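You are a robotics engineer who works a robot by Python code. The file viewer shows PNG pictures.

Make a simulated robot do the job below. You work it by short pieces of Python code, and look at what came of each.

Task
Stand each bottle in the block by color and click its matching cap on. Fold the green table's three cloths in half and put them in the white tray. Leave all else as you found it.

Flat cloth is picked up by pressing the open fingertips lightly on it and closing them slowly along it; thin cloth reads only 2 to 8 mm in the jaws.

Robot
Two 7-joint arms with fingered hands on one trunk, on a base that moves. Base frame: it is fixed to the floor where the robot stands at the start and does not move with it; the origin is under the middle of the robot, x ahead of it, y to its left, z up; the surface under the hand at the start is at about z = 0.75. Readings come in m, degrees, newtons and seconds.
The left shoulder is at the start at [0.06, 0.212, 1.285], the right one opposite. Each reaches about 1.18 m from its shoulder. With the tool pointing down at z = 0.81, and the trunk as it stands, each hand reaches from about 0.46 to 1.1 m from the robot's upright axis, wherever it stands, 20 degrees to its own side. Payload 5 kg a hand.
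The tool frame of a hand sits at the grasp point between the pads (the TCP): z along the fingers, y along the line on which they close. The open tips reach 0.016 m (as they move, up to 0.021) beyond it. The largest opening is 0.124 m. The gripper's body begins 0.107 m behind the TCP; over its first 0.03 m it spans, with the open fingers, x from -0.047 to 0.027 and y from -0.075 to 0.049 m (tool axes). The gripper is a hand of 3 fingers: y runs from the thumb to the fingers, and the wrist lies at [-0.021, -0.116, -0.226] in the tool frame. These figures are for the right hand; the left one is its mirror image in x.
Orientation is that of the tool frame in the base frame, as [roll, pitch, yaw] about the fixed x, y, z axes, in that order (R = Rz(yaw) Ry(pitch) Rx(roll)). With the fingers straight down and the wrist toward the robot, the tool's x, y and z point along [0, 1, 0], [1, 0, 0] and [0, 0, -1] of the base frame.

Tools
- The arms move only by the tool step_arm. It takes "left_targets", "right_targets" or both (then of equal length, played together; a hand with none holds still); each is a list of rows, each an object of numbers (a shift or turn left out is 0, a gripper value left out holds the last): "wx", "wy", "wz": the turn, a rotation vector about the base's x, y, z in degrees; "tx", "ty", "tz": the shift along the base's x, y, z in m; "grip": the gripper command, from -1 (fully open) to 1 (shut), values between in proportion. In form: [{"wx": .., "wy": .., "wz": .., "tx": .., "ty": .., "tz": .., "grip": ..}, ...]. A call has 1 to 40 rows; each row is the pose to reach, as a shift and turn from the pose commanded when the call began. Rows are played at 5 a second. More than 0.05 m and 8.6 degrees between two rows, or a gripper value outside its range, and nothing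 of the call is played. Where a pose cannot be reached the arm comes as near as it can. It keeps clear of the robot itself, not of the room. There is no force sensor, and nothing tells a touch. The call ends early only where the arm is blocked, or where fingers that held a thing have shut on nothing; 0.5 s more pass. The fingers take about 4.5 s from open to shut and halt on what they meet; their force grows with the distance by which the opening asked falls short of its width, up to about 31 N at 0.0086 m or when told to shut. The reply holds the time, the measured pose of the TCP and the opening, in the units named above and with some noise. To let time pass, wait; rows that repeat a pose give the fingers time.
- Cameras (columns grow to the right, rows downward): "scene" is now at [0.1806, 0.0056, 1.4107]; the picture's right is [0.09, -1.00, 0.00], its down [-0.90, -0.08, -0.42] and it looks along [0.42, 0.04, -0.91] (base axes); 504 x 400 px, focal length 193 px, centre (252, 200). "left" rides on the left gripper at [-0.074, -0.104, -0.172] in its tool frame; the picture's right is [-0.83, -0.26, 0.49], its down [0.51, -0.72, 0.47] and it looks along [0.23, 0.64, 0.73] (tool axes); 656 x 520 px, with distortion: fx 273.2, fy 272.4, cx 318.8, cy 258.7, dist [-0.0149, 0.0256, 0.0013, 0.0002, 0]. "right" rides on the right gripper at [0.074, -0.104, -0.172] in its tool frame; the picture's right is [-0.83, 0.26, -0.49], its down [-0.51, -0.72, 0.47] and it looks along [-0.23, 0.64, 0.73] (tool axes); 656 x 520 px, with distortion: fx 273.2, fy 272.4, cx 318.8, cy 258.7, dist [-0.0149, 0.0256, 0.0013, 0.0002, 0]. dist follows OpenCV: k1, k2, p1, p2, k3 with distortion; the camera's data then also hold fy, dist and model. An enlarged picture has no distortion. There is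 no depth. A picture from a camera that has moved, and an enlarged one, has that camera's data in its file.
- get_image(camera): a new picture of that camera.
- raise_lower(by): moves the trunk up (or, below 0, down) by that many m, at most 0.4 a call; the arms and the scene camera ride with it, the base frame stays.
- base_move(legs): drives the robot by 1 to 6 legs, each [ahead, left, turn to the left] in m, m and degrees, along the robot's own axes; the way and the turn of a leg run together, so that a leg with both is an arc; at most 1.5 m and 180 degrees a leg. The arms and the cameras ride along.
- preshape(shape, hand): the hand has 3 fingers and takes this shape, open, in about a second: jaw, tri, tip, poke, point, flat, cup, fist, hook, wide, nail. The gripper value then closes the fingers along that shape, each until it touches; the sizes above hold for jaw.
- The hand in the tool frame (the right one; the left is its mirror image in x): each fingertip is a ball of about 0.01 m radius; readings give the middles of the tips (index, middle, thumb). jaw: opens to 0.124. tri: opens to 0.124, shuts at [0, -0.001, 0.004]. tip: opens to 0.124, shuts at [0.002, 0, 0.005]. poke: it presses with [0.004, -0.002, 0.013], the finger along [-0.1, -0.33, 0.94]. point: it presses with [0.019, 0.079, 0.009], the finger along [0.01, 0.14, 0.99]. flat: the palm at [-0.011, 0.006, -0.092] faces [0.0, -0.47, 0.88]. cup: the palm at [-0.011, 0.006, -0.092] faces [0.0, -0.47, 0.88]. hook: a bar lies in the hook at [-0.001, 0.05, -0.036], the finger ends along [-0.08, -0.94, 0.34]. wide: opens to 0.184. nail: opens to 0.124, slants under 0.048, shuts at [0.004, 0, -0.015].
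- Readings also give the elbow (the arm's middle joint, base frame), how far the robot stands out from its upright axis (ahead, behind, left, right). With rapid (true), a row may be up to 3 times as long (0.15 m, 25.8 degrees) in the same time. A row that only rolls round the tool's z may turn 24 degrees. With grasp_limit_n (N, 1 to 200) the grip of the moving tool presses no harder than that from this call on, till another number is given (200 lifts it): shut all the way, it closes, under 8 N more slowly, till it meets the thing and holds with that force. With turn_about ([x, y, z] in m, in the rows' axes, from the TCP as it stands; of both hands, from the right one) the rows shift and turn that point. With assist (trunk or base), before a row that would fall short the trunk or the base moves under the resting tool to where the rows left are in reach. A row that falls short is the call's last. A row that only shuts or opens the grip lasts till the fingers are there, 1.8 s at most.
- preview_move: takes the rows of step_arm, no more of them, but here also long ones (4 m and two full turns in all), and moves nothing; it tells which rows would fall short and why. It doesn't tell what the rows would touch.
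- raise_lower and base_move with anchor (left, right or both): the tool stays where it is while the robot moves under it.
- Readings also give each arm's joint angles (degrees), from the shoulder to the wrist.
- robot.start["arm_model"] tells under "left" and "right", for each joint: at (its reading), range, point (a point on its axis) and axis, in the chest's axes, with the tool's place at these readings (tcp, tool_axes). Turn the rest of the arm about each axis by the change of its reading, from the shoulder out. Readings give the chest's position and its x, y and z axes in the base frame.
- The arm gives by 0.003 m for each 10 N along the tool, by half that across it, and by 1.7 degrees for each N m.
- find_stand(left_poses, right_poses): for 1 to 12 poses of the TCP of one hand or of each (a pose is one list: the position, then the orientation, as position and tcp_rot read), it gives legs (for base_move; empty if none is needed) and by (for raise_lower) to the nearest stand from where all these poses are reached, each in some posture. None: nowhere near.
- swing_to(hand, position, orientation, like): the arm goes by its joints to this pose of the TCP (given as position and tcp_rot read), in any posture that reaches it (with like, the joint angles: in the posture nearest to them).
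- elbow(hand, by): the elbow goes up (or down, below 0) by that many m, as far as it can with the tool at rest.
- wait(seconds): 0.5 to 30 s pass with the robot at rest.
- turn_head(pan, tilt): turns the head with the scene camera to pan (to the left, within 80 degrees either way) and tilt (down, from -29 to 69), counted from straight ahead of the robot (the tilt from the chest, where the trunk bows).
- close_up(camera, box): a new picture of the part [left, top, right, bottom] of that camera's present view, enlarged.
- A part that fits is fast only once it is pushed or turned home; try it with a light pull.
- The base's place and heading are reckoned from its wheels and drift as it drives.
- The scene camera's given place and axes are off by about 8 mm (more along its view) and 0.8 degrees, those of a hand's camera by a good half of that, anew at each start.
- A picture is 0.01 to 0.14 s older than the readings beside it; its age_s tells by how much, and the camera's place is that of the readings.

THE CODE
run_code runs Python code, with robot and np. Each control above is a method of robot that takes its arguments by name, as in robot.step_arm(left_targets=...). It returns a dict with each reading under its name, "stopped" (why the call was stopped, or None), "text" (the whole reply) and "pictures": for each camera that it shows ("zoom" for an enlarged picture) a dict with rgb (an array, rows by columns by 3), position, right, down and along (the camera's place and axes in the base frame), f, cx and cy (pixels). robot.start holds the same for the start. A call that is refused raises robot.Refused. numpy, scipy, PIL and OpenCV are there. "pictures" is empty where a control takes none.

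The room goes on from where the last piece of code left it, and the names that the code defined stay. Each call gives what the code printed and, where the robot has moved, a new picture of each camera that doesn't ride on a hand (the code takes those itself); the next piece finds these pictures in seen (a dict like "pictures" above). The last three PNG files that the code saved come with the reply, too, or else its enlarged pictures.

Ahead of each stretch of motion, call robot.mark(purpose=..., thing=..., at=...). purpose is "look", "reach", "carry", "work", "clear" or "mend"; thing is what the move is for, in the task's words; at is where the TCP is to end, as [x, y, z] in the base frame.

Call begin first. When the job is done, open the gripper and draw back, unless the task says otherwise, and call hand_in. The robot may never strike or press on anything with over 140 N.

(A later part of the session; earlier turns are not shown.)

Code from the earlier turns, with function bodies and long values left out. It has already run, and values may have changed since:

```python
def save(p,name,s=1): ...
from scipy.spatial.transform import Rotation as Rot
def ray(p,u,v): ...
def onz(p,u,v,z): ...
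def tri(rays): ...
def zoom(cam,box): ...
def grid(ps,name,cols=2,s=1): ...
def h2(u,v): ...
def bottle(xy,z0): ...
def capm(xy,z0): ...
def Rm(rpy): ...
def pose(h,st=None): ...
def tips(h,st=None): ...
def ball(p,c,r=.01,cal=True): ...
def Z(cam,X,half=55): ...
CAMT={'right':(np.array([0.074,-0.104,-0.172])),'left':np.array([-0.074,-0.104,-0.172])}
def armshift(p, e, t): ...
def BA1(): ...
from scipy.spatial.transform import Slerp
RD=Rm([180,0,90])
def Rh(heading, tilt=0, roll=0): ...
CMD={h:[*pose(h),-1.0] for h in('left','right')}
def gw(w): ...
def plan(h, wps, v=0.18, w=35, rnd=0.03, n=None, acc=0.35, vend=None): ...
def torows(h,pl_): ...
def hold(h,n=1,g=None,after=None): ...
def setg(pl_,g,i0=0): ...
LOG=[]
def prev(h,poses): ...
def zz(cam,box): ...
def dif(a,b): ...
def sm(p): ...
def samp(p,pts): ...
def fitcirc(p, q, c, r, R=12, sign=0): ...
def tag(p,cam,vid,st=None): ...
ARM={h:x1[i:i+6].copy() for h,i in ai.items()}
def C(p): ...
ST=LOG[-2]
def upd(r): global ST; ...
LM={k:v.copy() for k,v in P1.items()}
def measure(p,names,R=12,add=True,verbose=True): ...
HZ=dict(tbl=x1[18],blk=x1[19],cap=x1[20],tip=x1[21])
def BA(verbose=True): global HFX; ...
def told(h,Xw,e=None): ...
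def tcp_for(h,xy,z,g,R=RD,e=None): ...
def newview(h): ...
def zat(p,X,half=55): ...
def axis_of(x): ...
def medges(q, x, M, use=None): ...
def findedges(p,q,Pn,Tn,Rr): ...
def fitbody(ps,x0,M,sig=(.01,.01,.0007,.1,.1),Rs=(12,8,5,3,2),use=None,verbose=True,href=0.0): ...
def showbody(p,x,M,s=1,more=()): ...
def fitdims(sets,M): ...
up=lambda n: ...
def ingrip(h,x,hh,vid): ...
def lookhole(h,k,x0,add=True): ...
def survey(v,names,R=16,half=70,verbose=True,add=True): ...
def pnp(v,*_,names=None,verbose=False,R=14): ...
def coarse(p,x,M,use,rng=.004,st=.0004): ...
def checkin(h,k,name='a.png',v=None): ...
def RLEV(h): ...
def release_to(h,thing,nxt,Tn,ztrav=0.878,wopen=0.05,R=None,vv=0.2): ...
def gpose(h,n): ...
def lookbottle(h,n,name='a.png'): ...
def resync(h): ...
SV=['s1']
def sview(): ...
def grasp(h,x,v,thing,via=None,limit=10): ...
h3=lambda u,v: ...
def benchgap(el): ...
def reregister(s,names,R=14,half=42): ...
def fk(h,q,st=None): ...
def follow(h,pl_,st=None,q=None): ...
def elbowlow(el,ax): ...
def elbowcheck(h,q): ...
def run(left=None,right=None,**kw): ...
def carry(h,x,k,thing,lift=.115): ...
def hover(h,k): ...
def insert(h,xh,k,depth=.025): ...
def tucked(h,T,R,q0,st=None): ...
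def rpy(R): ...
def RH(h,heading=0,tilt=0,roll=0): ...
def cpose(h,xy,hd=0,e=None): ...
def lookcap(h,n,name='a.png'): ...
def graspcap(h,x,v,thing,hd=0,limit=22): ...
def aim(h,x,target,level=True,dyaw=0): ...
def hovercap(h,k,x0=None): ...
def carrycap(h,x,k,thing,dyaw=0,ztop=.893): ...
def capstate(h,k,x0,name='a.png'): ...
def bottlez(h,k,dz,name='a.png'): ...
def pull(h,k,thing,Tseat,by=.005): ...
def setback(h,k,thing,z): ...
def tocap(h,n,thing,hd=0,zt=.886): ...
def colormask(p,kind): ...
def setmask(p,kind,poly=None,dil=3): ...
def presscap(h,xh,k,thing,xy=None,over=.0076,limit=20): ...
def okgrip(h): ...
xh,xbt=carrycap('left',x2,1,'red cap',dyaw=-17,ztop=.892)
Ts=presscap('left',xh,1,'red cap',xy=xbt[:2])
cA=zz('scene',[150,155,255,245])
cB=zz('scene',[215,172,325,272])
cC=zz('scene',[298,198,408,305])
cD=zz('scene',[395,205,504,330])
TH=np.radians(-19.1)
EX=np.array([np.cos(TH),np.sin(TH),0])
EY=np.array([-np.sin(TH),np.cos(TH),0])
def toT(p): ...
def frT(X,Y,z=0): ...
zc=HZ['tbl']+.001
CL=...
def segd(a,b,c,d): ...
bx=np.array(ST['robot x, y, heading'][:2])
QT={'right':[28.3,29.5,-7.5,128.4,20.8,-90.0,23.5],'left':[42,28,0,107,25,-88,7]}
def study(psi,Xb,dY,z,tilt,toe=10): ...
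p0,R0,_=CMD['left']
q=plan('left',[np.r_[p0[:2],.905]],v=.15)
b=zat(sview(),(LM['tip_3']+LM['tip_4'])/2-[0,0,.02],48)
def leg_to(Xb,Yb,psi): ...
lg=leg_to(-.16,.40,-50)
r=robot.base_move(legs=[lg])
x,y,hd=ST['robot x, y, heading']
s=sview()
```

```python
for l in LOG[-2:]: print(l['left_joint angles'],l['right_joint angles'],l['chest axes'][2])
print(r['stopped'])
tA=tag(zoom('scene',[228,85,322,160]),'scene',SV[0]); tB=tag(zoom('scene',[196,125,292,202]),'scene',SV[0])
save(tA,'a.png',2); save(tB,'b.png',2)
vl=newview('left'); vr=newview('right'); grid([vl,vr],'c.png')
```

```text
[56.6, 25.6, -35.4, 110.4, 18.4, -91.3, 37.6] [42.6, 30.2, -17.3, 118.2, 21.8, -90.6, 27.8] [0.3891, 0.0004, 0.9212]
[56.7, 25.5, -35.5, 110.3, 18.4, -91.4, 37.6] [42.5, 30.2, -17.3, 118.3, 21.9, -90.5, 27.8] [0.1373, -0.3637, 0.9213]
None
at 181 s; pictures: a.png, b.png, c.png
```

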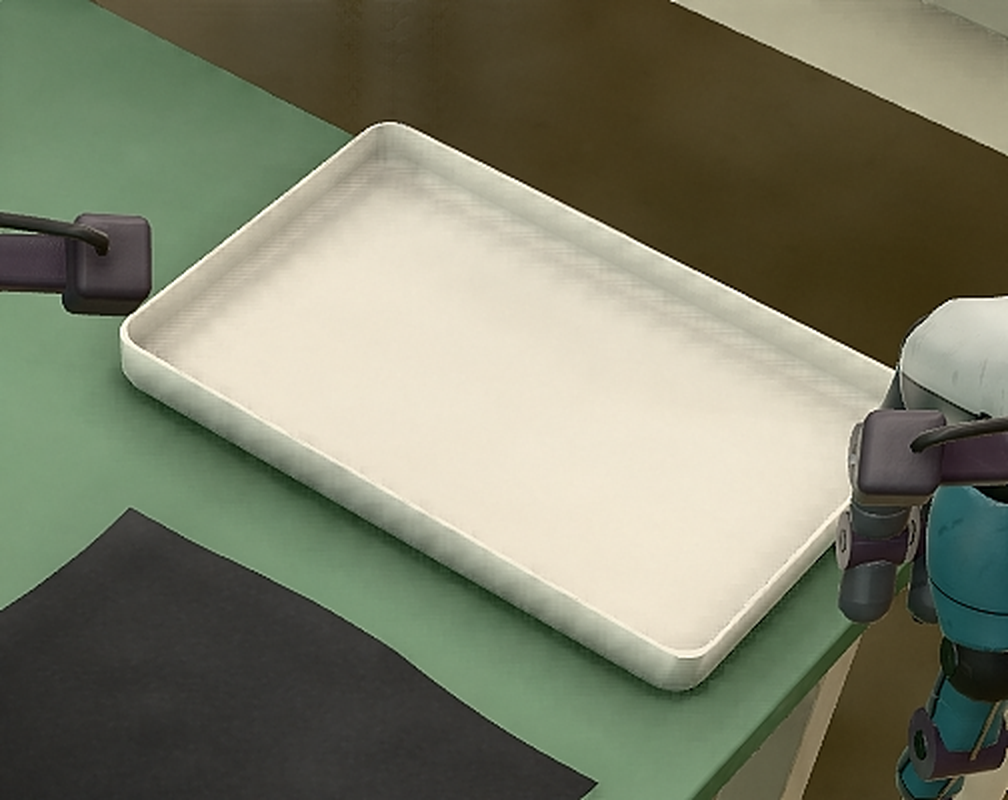

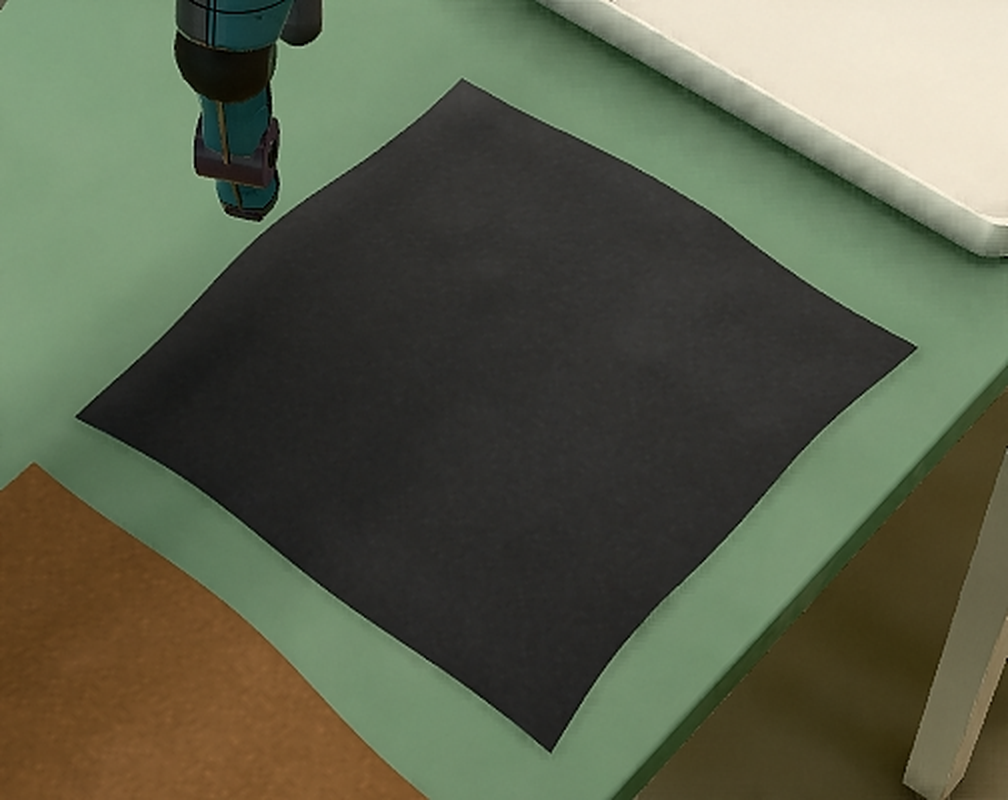

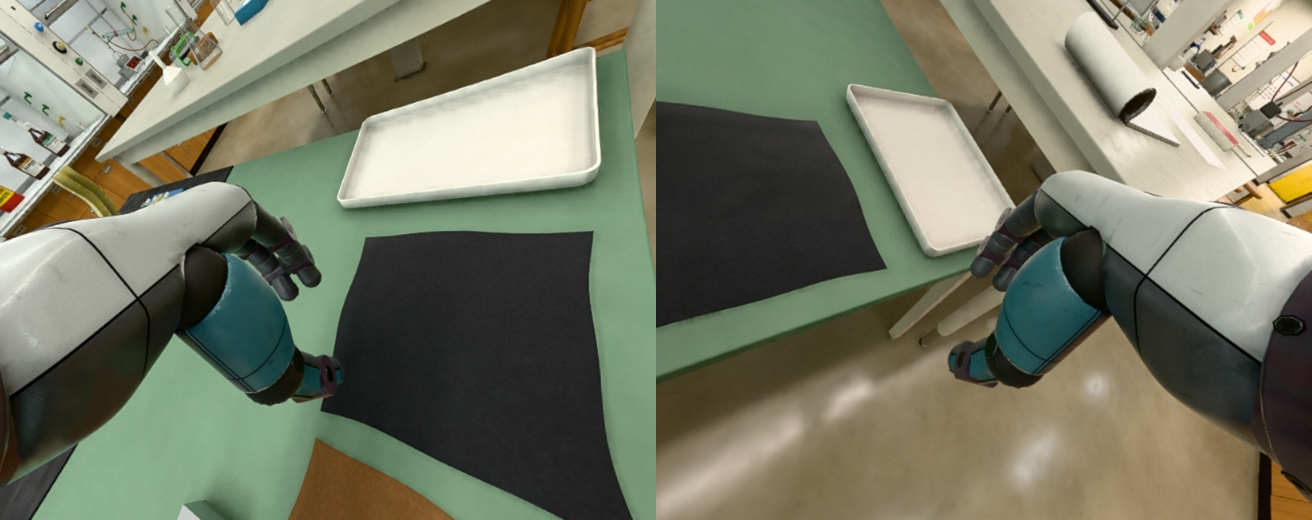

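```python
ARM0={h:ARM[h].copy() for h in('left','right')}; ARM0['right'][:3]+=[.0002,-.0004,-.0006]
def setarm():
    Rz=Rot.from_euler('z',ST['robot x, y, heading'][2],degrees=True).as_matrix()
    for h in ARM0: ARM[h]=np.r_[Rz@ARM0[h][:3],Rz@ARM0[h][3:]]
setarm()
def T3(*o):
    X,e=tri([ray(C(p),u,w) for p,u,w in o]); return toT(X),np.round(np.array(e)*1000,1)
print('far-right',T3((tB,*h2(463,78)),(vl,365,238),(vr,817-656,121)))
print('near-right',T3((tB,*h2(917,347)),(vl,593,231),(vr,886-656,269)))
print('far-left',T3((tB,*h2(75,416)),(vl,321,410)))
print('brown',T3((tB,*h2(35,463)),(vl,316,438)))
CB=[toT(onz(C(tB),*h2(*uv),HZ['tbl']+.002)) for uv in((75,416),(463,78),(917,347),(552,752))]; print(CB)
def plane_of(p,a,b):
    o,d1=ray(C(p),*a); _,d2=ray(C(p),*b); n=np.cross(d1,d2); n/=np.linalg.norm(n); return n,n@o
def line2(*pl_):
    A=np.array([n for n,_ in pl_]); b=np.array([d for _,d in pl_]); out=[]
    for X in (.2,.5):
        M=np.c_[A@EY,A[:,2]]; y=np.linalg.lstsq(M,b-X*(A@EX),rcond=None)[0]; out.append(np.r_[X,y])
    return np.round(out,4)
print('tray left rim',line2(plane_of(tA,h2(150,356),h2(660,652)),plane_of(vr,(856-656,108),(922-656,243)),plane_of(vl,(352,198),(588,168))))
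print('tray right rim',line2(plane_of(tA,h2(420,130),h2(890,370)),plane_of(vr,(955-656,110),(1008-656,203)),plane_of(vl,(375,115),(575,48))))
zl=zat(vl,frT(.35,-.6,.9),150); zr=zat(vr,frT(.2,-.6,.9),130); zs=zat(s,frT(.3,-.6,.9),80)
grid([zl,zr,zs],'a.png')
```

```text
far-right (array([ 0.4637, -0.2721,  0.7508]), array([1. , 0.8, 0.9]))
near-right (array([ 0.2123, -0.2761,  0.7501]), array([1.1, 0.7, 1. ]))
far-left (array([ 0.4606, -0.025 ,  0.7442]), array([0.2, 0.2]))
brown (array([0.4542, 0.0035, 0.7472]), array([0.7, 0.7]))
[array([ 0.456 , -0.0223,  0.7507]), array([ 0.4625, -0.2719,  0.7507]), array([ 0.2109, -0.2756,  0.7507]), array([ 0.2034, -0.0267,  0.7507])]
tray left rim [[ 0.2    -0.3019  0.8103]
 [ 0.5    -0.3182  0.7903]]
tray right rim [[ 0.2    -0.4895  0.8088]
 [ 0.5    -0.5405  0.7741]]
at 181 s; pictures: a.png
```

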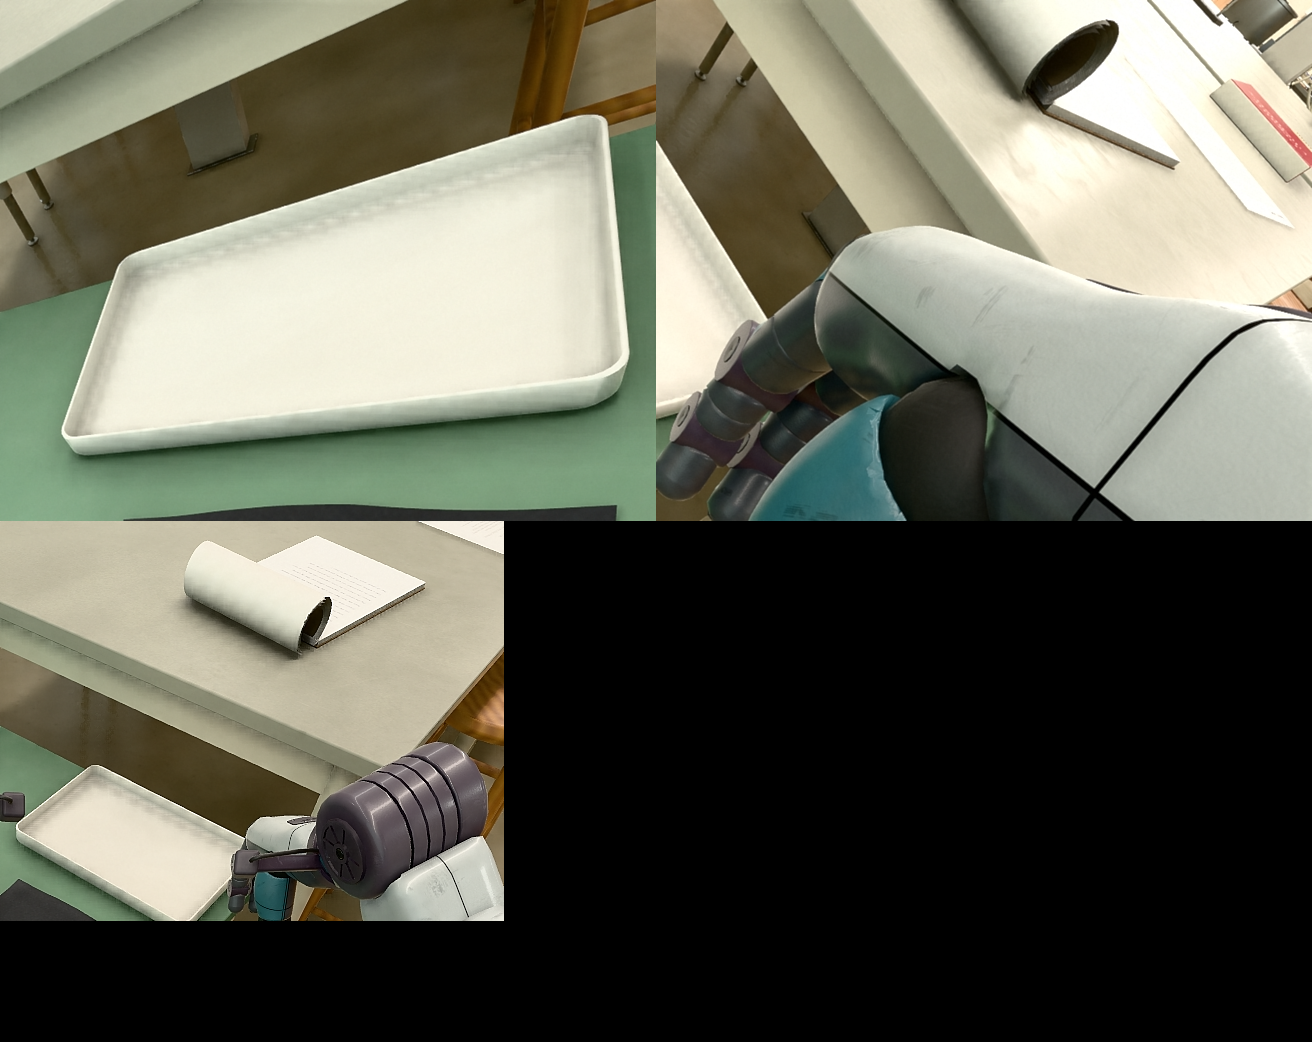

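```python
for n,o in dict(fl=((tA,*h2(123,326)),(zl,62,432)),fr=((tA,*h2(391,123)),(zl,122,260)),nl=((tA,*h2(686,657)),(zl,626,364))).items(): print(n,T3(*o))
for n,uv in dict(nr=(603,118),fr=(122,260),fl=(62,432),nl=(626,364)).items(): print(n,toT(onz(C(zl),*uv,.776)))
print('bench',line2(plane_of(zs,(0,83),(380,259)),plane_of(zr,(182,0),(384,262)),plane_of(zl,(0,74),(150,0))))
print('bench corner',toT(onz(C(zs),380,259,.92)))
HD=lambda hd:np.degrees(TH)+hd      # heading given in the table frame
def pinchposes(c,inset=.028,toe=10,z=.7625,tilt=0):
    c=[np.array(a) for a in c]; far=(c[0]+c[1])/2; near=(c[2]+c[3])/2; d=(far-near)/np.linalg.norm(far-near)
    ang=np.degrees(np.arctan2(d[1],d[0])); out={}
    for h,p,sg in(('right',near+d*(inset+.002),1),('left',far-d*(inset+.002),-1)):
        out[h]=(told(h,frT(p[0],p[1],z)),RH(h,HD(ang-90+sg*toe),tilt))
    return out
PP=pinchposes(CB)
for h in PP: print(h,toT(PP[h][0]))
def both(wl,wr,**kw):
    n=kw.pop('n',None) or max(len(plan('left',wl,**kw)),len(plan('right',wr,**kw)))
    return plan('left',wl,n=n,**kw),plan('right',wr,n=n,**kw)
ql,qr=both(*[[(PP[h][0]+[0,0,.07],PP[h][1]),PP[h][0]+[0,0,.02]] for h in('left','right')],v=.16,rnd=.04)
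r=robot.preview_move(left_targets=torows('left',ql),right_targets=torows('right',qr)); print(r['text'],len(ql))
for h,q in(('left',ql),('right',qr)): print(h,elbowcheck(h,q),toT(elbowcheck(h,q)[2][1]))
```

```text
fl (array([ 0.5587, -0.375 ,  0.7346]), array([0.2, 0.2]))
fr (array([ 0.5351, -0.553 ,  0.7611]), array([1.5, 1.5]))
nl (array([ 0.2112, -0.3336,  0.7786]), array([1.9, 1.9]))
nr [ 0.2117 -0.5295  0.776 ]
fr [ 0.5244 -0.5316  0.776 ]
fl [ 0.5235 -0.3378  0.776 ]
nl [ 0.2104 -0.3385  0.776 ]
bench [[ 0.2    -0.5509  0.9291]
 [ 0.5    -0.5512  0.9343]]
bench corner [ 0.099  -0.5643  0.92  ]
right [ 0.2384 -0.1511  0.7647]
left [ 0.4275 -0.1471  0.7601]
every row is in reach
left fingertips at the last pose, as now bent (base frame): [[0.329, -0.31, 0.775], [0.351, -0.321, 0.776], [0.375, -0.243, 0.777]]
right fingertips at the last pose, as now bent (base frame): [[0.179, -0.261, 0.779], [0.155, -0.258, 0.779], [0.181, -0.181, 0.781]] 11
left (np.float64(0.9825919918471333), np.float64(0.8587296418689278), (array([ 60.7829,  27.5345, -40.2061,  84.4395,  54.3107, -64.2009,
       -18.4133]), array([0.493 , 0.2487, 0.9587]), array([-0.7369,  0.0347, -0.675 ]))) [0.3845 0.3963 0.9587]
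right (np.float64(0.5291794566552652), np.float64(0.7798943280191899), (array([ 42.0324,   9.6878, -34.6549, 106.7326, -14.0734, -99.1506,
        58.584 ]), array([-0.1845,  0.1056,  0.846 ]), array([-0.5852, -0.7461,  0.3175]))) [-0.2089  0.0394  0.846 ]
at 181 s; pictures: scene
```

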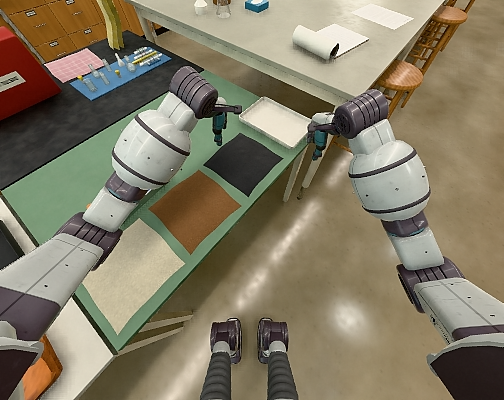

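```python
BENCH_Y=-0.551
def benchgap(el):
    t=toT(el); return t[1]-BENCH_Y+.04+max(0,0.0-t[0])*.5
robot.mark(purpose='reach',thing='black cloth',at=PP['right'][0].tolist())
run(left=ql,right=qr)
print(ST['left_fingertips'],ST['right_fingertips'],ST['left_elbow'],ST['right_elbow'],ST['left_joint angles'],ST['right_joint angles'])
def gam(p,g=.6): 
    q=dict(p); q['rgb']=(255*(p['rgb']/255.)**g).astype(np.uint8); return q
def look3(X,name='a.png',half=60,g=.7):
    s=sview(); vl=newview('left'); vr=newview('right'); zs=zat(s,X,half)
    grid([gam(vl,g),gam(vr,g)],name); save(gam(zs,g),'b.png',2); return s,vl,vr,zs
s,vl,vr,zs=look3(frT(.33,-.15,.76))
```

```text
elbow left gap 0.986 low 0.859 [0.493  0.2487 0.9587]
  elbow right gap 0.702 low 0.780 [-0.1845  0.1056  0.846 ]
left t 183.5 rows 11 at [ 0.356  -0.279   0.7796] err mm [ 0.2 -0.2 -0.5] deg [ 0.2 -0.1  0.1] w 0.0592
right t 183.5 rows 11 at [ 0.1762 -0.2213  0.7845] err mm [ 0.4 -0.5 -0.2] deg [ 0.2 -0.   0.1] w 0.0578
[[-0.0089, 0.0403, 0.0051], [0.0165, 0.0392, 0.0039], [0.0005, -0.0404, 0.0042]] [[0.0079, 0.0391, 0.0048], [-0.0154, 0.0388, 0.0047], [-0.0003, -0.0396, 0.0033]] [0.49, 0.248, 0.9561] [-0.184, 0.105, 0.8459] [60.6, 27.2, -39.6, 84.4, 53.9, -64.7, -18.6] [42.1, 9.7, -34.5, 106.7, -13.8, -99.1, 58.4]
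at 183 s; pictures: scene, a.png, b.png
```

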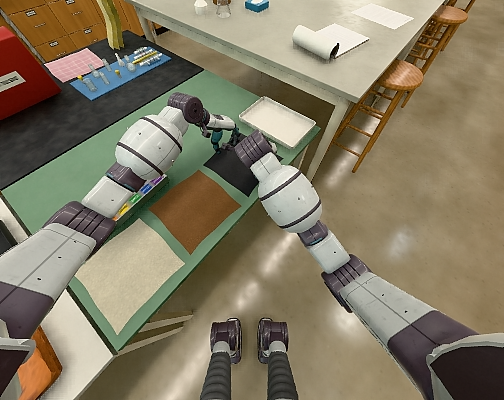

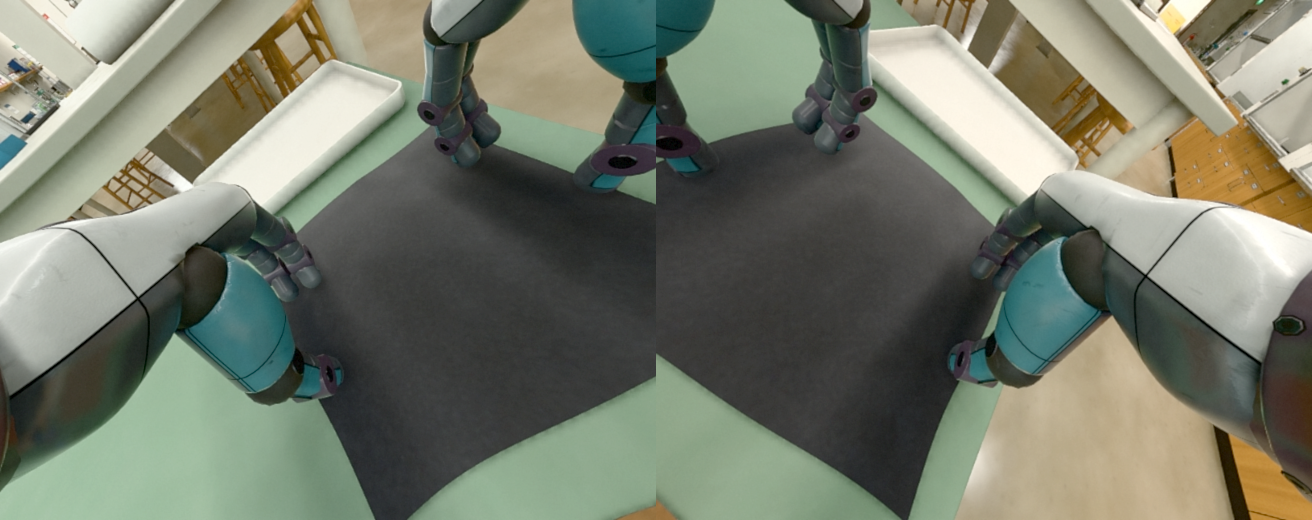

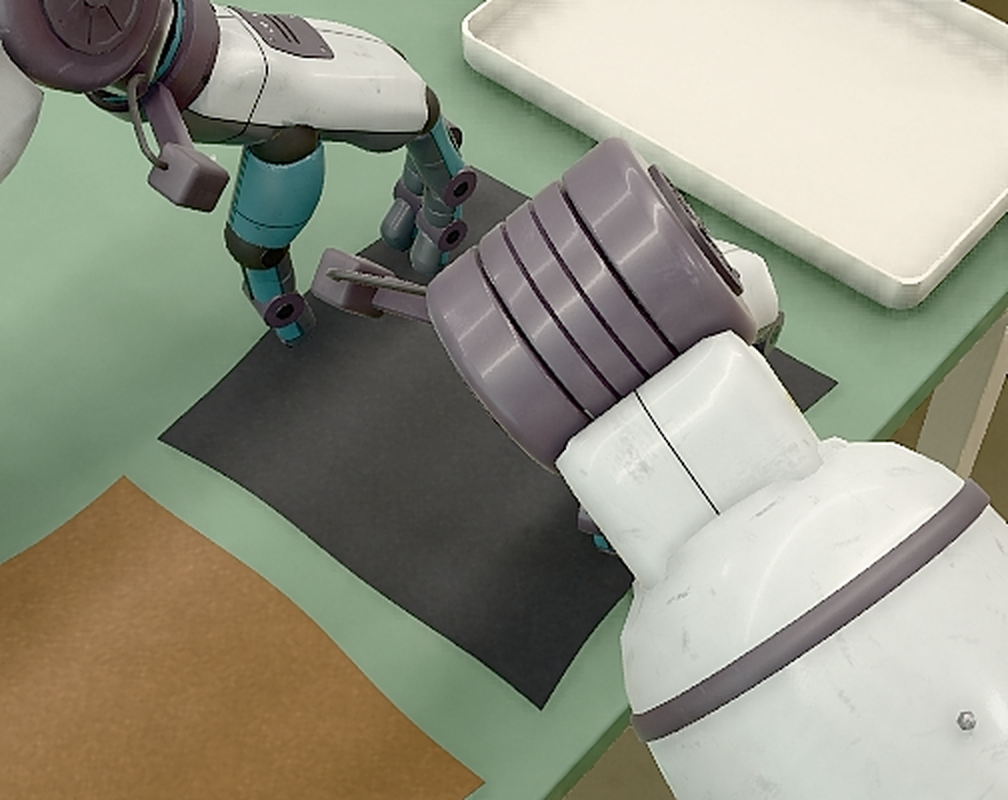

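```python
ql,qr=both([PP['left'][0]],[PP['right'][0]],v=.04,n=4)
run(left=ql,right=qr)
print(ST['left_fingertips'],ST['right_fingertips'])
for h in('left','right'): print(h,(tips(h)+ARM[h][:3])[:,2])
s,vl,vr,zs=look3(frT(.33,-.15,.76))
a=zat(vl,pose('right')[0],70); b=zat(vr,pose('left')[0],70); grid([gam(a),gam(b)],'b.png')
```

```text
elbow left gap 0.987 low 0.872 [0.4862 0.2508 0.951 ]
  elbow right gap 0.736 low 0.777 [-0.1883  0.1115  0.8428]
left t 184.7 rows 4 at [ 0.3558 -0.2793  0.7627] err mm [-0.  -0.5  2.6] deg [ 0.  -0.2  0.1] w 0.0595
right t 184.7 rows 4 at [ 0.1761 -0.221   0.7685] err mm [ 0.3 -0.2  3.8] deg [-0.1 -0.1  0.1] w 0.0598
[[-0.0089, 0.0403, 0.0051], [0.0165, 0.0392, 0.0039], [0.0005, -0.0404, 0.0042]] [[0.0079, 0.0401, 0.0058], [-0.0153, 0.0404, 0.0038], [-0.0001, -0.0406, 0.0029]]
left [0.7598 0.7611 0.761 ]
right [0.7606 0.7624 0.7633]
at 185 s; pictures: scene, a.png, b.png
```

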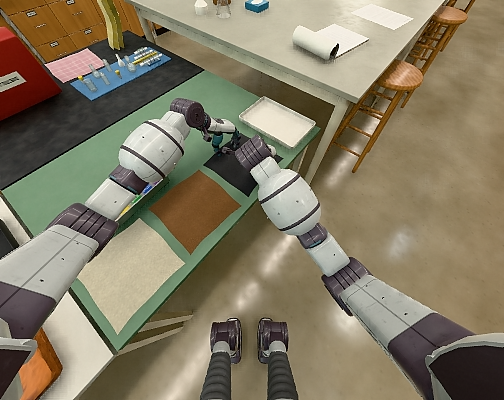

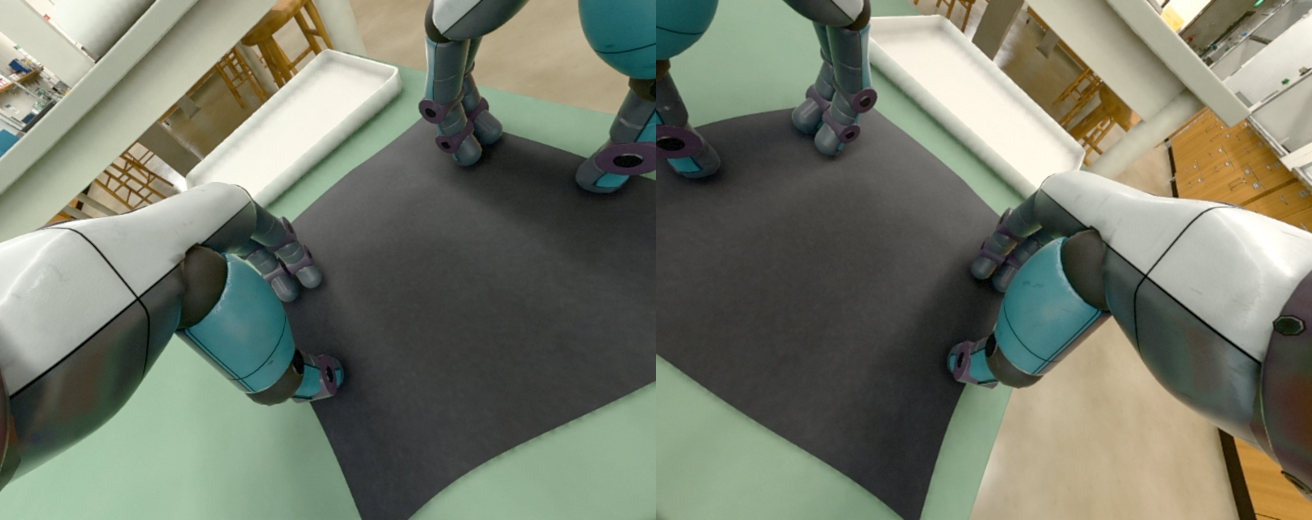

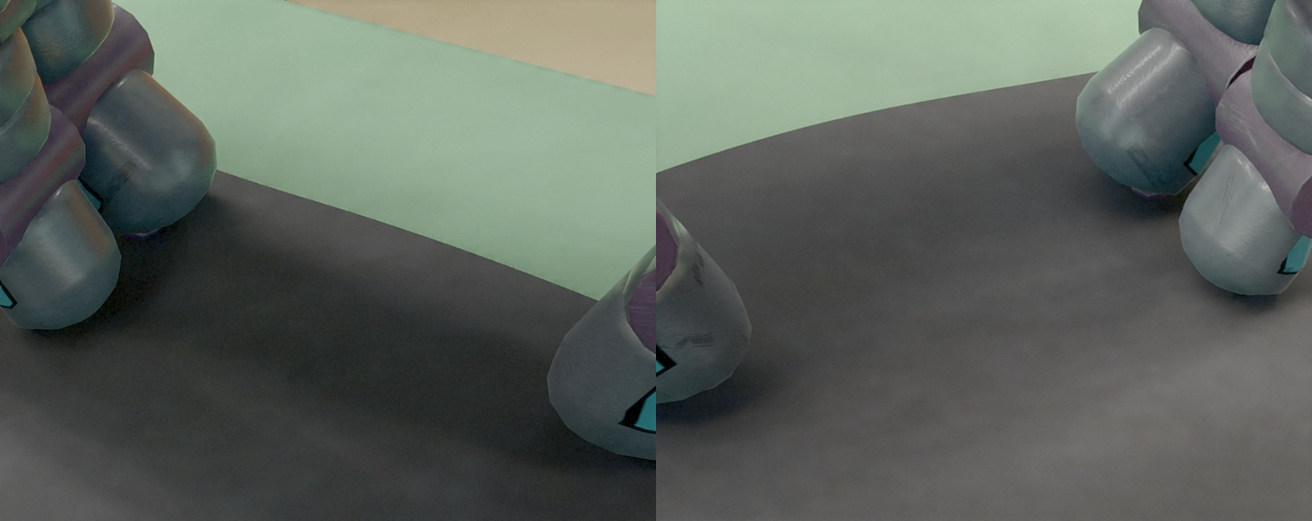

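```python
def pitch(R,deg):   # >0: fingers lean forward (thumb side goes down)
    ax=-R[:,0]; ax=ax/np.linalg.norm(ax); return Rot.from_rotvec(ax*np.radians(deg)).as_matrix()@R
Rt=pitch(RD,10); print(Rt[:,2],Rt[:,1])
def closing(h,dz=0.0,n=18,w0=.06,dp=.5):
    p,R,_=CMD[h]; return [[p+[0,0,dz*min(1,(i+1)/2)],pitch(R,dp*min(1,(i+1)/2)),gw(w0*(1-(i+1)/n))] for i in range(n)]+[[p+[0,0,dz],pitch(R,dp),1.0]]*2
robot.mark(purpose='reach',thing='black cloth',at=CMD['right'][0].tolist())
run(left=closing('left',0.0003),right=closing('right',.0012),grasp_limit_n=20)
print(ST['left_fingertips'],ST['right_fingertips'])
s,vl,vr,zs=look3(frT(.33,-.15,.76))
a=zat(vl,pose('right')[0],80); b=zat(vr,pose('left')[0],80); grid([gam(a),gam(b)],'c.png')
```

```text
[ 0.1736 -0.     -0.9848] [ 0.9848 -0.      0.1736]
  elbow left gap 0.988 low 0.872 [0.4851 0.2528 0.9507]
  elbow right gap 0.744 low 0.777 [-0.1881  0.1134  0.8431]
left t 192.2 rows 20 at [ 0.3551 -0.2789  0.7618] err mm [-0.7 -0.1  1.4] deg [-0.   0.1  0.2] w 0.0071
right t 192.2 rows 20 at [ 0.1763 -0.2209  0.7681] err mm [ 0.5 -0.1  2.2] deg [-0.3 -0.1  0.1] w 0.0065
[[-0.0081, 0.0105, 0.0027], [0.0149, 0.0095, 0.0026], [-0.0009, -0.0022, -0.0001]] [[0.0078, 0.0103, 0.0044], [-0.0152, 0.009, 0.0018], [0.0012, -0.0061, 0.0016]]
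at 192 s; pictures: scene, a.png, b.png, c.png
```

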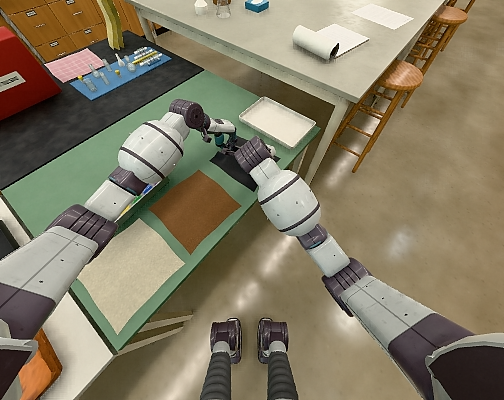

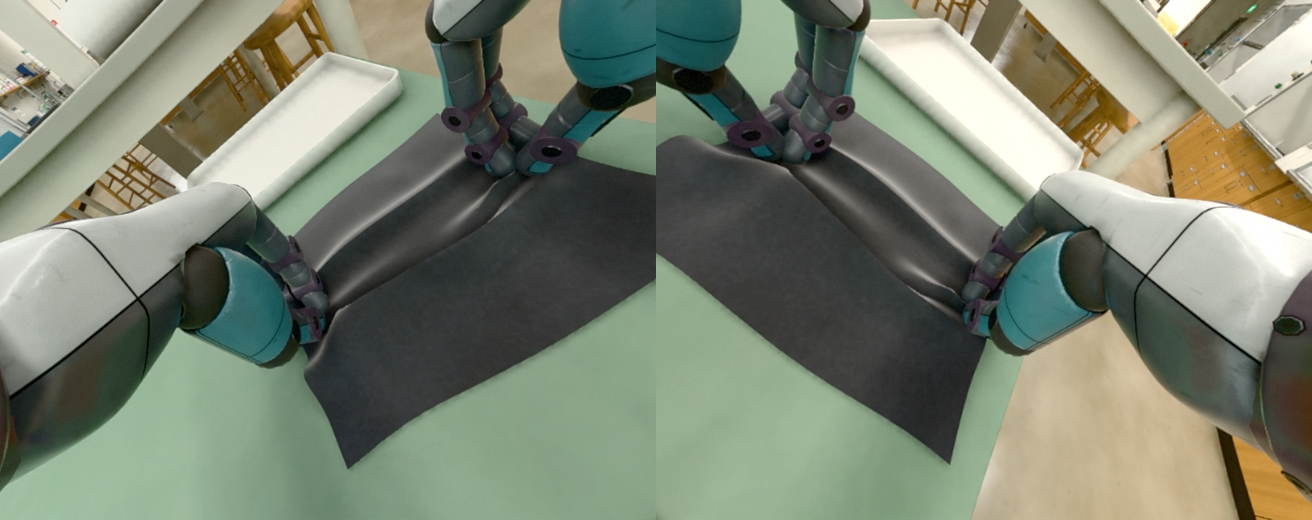

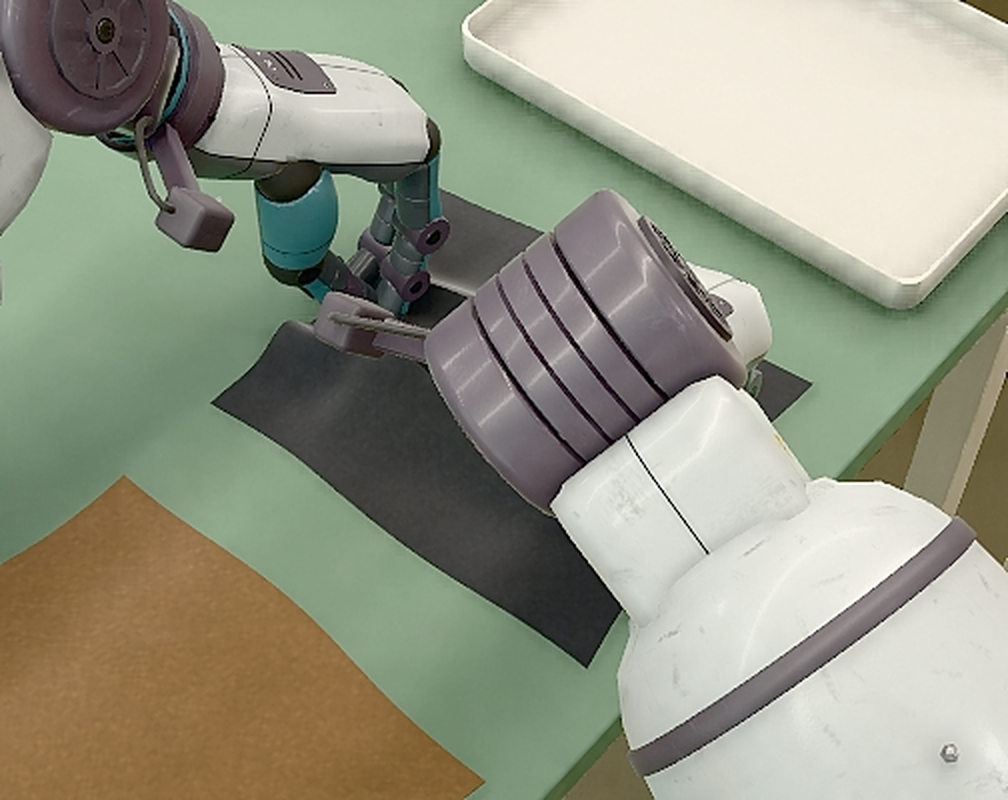

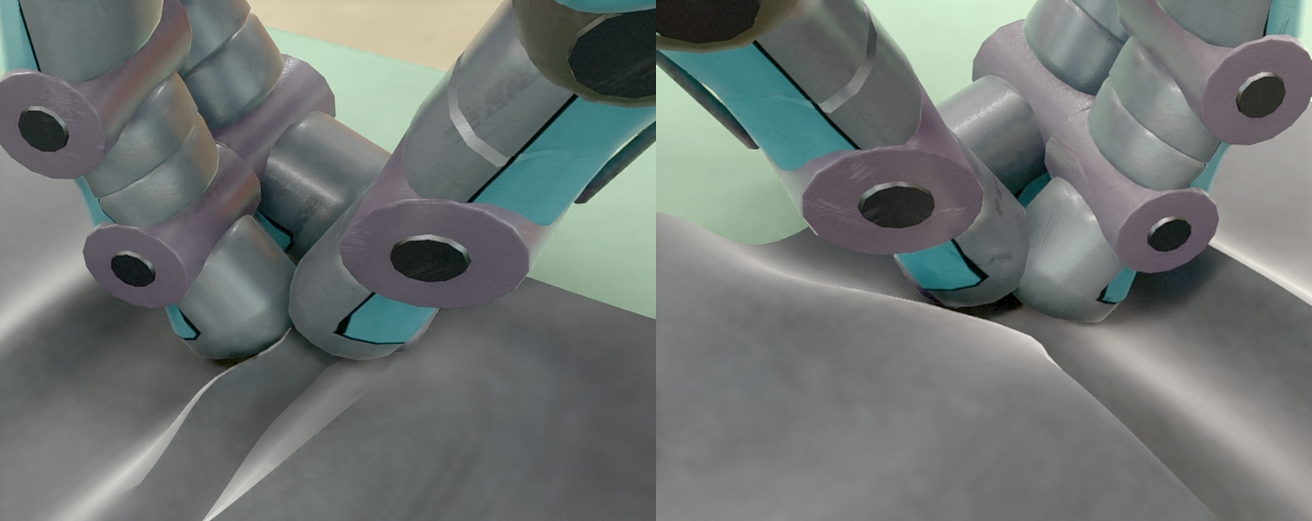

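```python
robot.mark(purpose='work',thing='black cloth',at=(CMD['right'][0]+[0,0,.16]).tolist())
ql,qr=both([CMD['left'][0]+[0,0,.035]],[CMD['right'][0]+[0,0,.035]],v=.04)
run(left=ql,right=qr)
print(ST['left_fingertips'],ST['right_fingertips'])
s,vl,vr,zs=look3(frT(.33,-.15,.76))
a=zat(vl,pose('right')[0]-[0,0,.01],90); b=zat(vr,pose('left')[0]-[0,0,.01],90); grid([gam(a),gam(b)],'c.png')
```

```text
elbow left gap 0.988 low 0.873 [0.4938 0.2488 0.9597]
  elbow right gap 0.730 low 0.778 [-0.1809  0.1019  0.8476]
left t 193.7 rows 5 at [ 0.3552 -0.2783  0.7955] err mm [-0.6  0.5  0.1] deg [0.1 0.  0.2] w 0.0
right t 193.7 rows 5 at [ 0.1756 -0.2214  0.8006] err mm [-0.2 -0.6 -0.3] deg [-0.2  0.   0.2] w 0.0061
STOPPED stopped in row 5 (left hand): the held thing left the tool; the commanded pose is now the measured one
t: 193.7
left_position: [0.3552, -0.2783, 0.7955]
left_tcp_rot: [179.6, 0.1, -28.1]
left_grip_width: 0.0
left_shape: jaw
left_fingertips: [[-0.0081, 0.008, 0.0051], [0.0149, 0.0052, 0.0045], [0.0008, -0.0047, 0.0026]]
left_joint angles: [60.7, 27.6, -39.0, 86.0, 54.1, -65.5, -17.8]
left_elbow: [0.4942, 0.2489, 0.959]
right_position: [0.1756, -0.2214, 0.8006]
right_tcp_rot: [179.3, -0.2, -7.9]
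right_grip_width: 0.0061
right_shape: jaw
right_fingertips: [[0.009, 0.0104, 0.0039], [-0.0151, 0.0084, 0.0026], [0.0017, -0.0047, 0.001]]
right_joint angles: [42.4, 9.3, -34.3, 108.1, -14.8, -100.4, 57.4]
right_elbow: [-0.1801, 0.1029, 0.8459]
left joints allow a turn about the tool's z of: [150.0, -60.0]
right joints allow a turn about the tool's z of: [60.0, -260.0]
trunk travel left (down, up): [-0.475, 0.088]
robot x, y, heading: [-0.0141, 0.4264, -69.6]
stands out: [0.85, 0.26, 0.51, 0.35]
chest position: [-0.0013, 0.39, 1.2924]
chest axes: [[0.325, -0.8618, -0.3895], [0.9357, 0.3529, 0.0], [0.1375, -0.3644, 0.921]]
head pan, tilt: [-0.1, 62.0]
stopped in row 5 (left hand): the held thing left the tool; the commanded pose is now the measured one
Traceback (most recent call last):
  File "code90", line 4, in <module>
    run(left=ql,right=qr)
    ~~~^^^^^^^^^^^^^^^^^^
  File "code37", line 15, in run
    raise RuntimeError('stopped')
RuntimeError: stopped
at 194 s; pictures: scene
```

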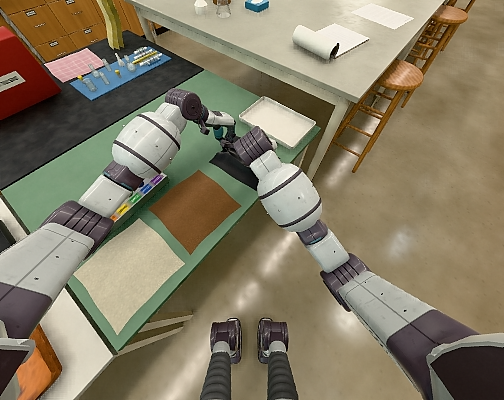

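```python
s,vl,vr,zs=look3(frT(.33,-.15,.76))
a=zat(vl,pose('right')[0]-[0,0,.015],100); b=zat(vr,pose('left')[0]-[0,0,.015],100); grid([gam(a),gam(b)],'c.png')
```

```text
at 194 s; pictures: a.png, b.png, c.png
```

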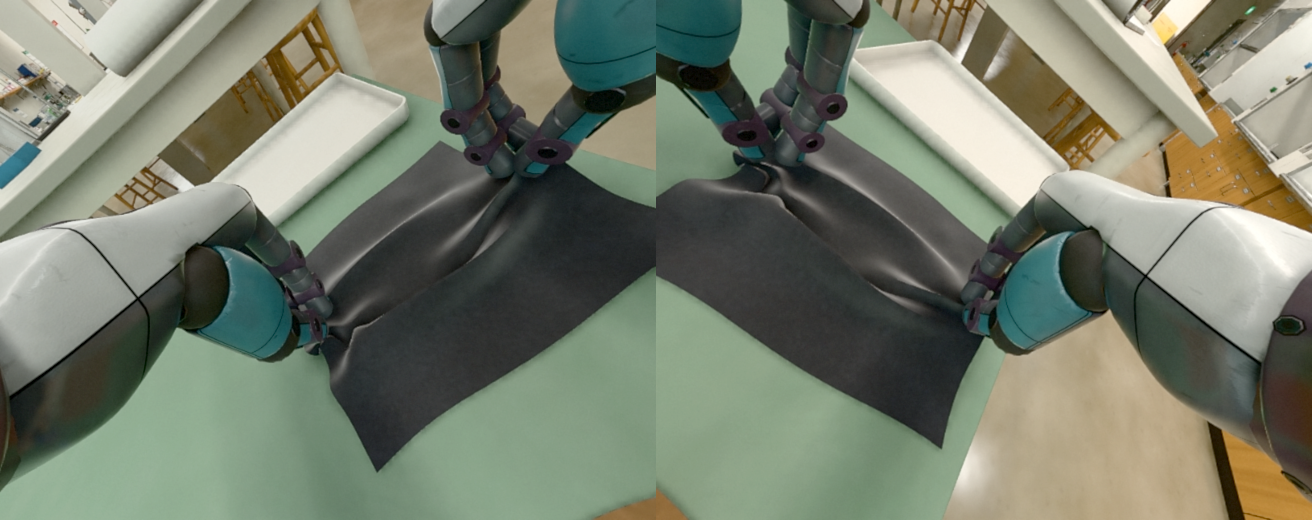

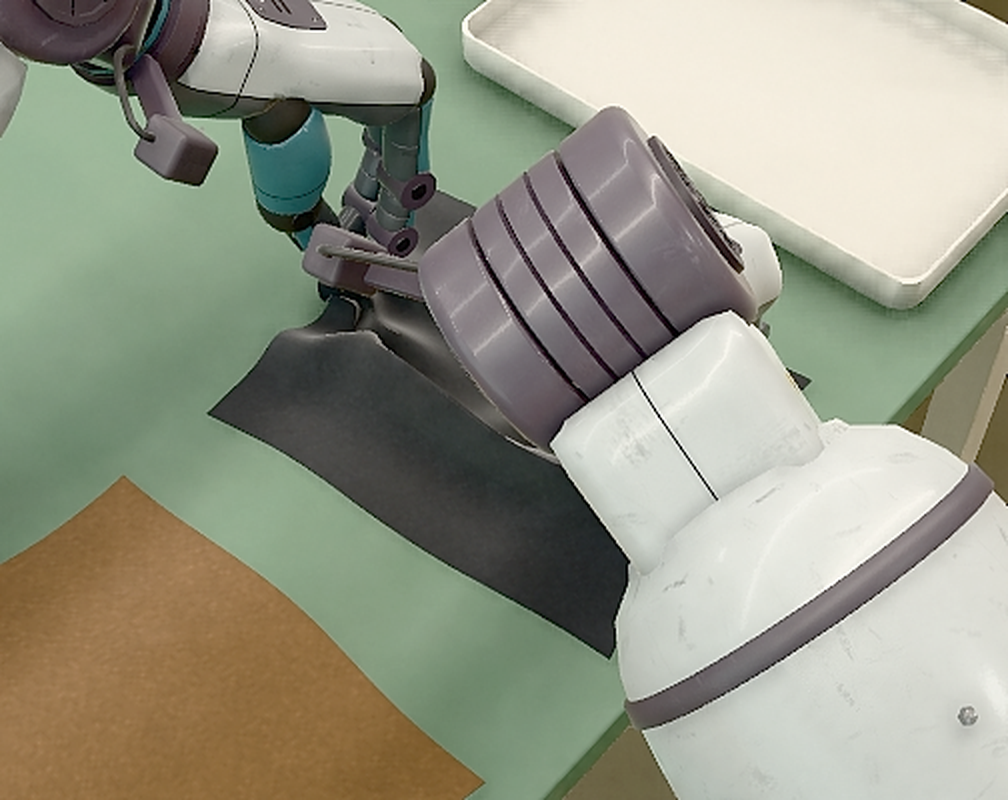

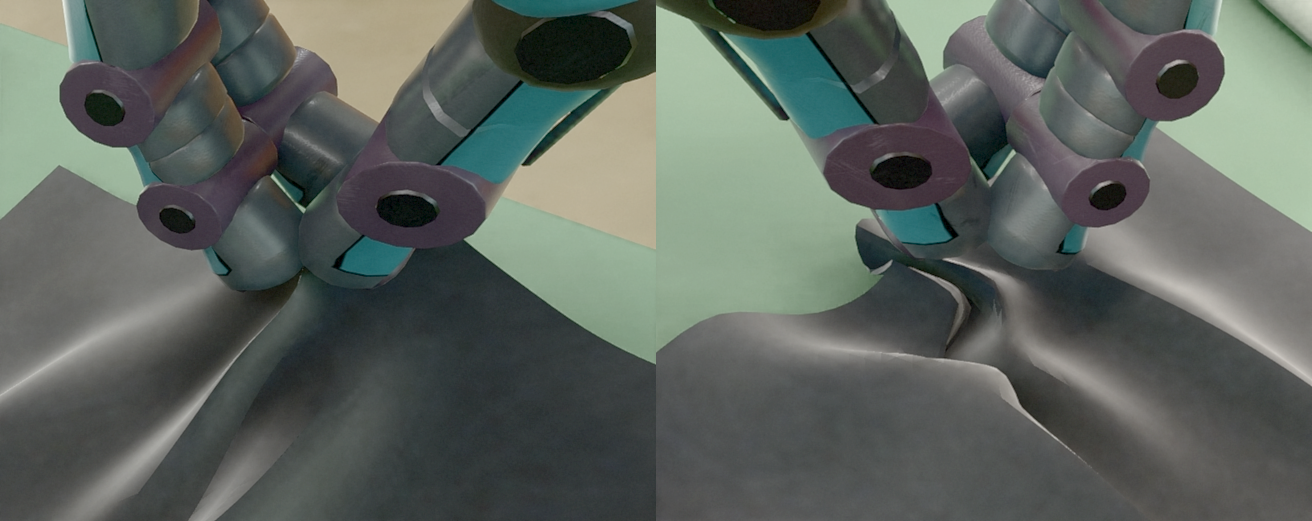

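```python
CMD['left'][2]=1.0
ql,qr=both([CMD['left'][0]+[0,0,.04]],[CMD['right'][0]+[0,0,.04]],v=.04)
run(left=ql,right=qr)
print(ST['left_fingertips'],ST['right_fingertips'])
s,vl,vr,zs=look3(frT(.33,-.15,.78))
a=zat(vl,pose('right')[0]-[0,0,.025],110); b=zat(vr,pose('left')[0]-[0,0,.025],110); grid([gam(a),gam(b)],'c.png')
```

```text
elbow left gap 0.985 low 0.881 [0.5023 0.2428 0.9703]
  elbow right gap 0.714 low 0.781 [-0.1705  0.0885  0.8536]
left t 195.8 rows 6 at [ 0.3554 -0.2784  0.8354] err mm [ 0.2 -0.1 -0.1] deg [ 0.  -0.   0.1] w 0.0
right t 195.8 rows 6 at [ 0.1757 -0.2211  0.8402] err mm [ 0.1  0.3 -0.4] deg [0. 0. 0.] w 0.0061
[[-0.0097, 0.0084, 0.0052], [0.0162, 0.0067, 0.0055], [0.0012, -0.0062, 0.0036]] [[0.009, 0.0104, 0.0039], [-0.0151, 0.0084, 0.0026], [0.0017, -0.0047, 0.001]]
at 196 s; pictures: scene, a.png, b.png, c.png
```

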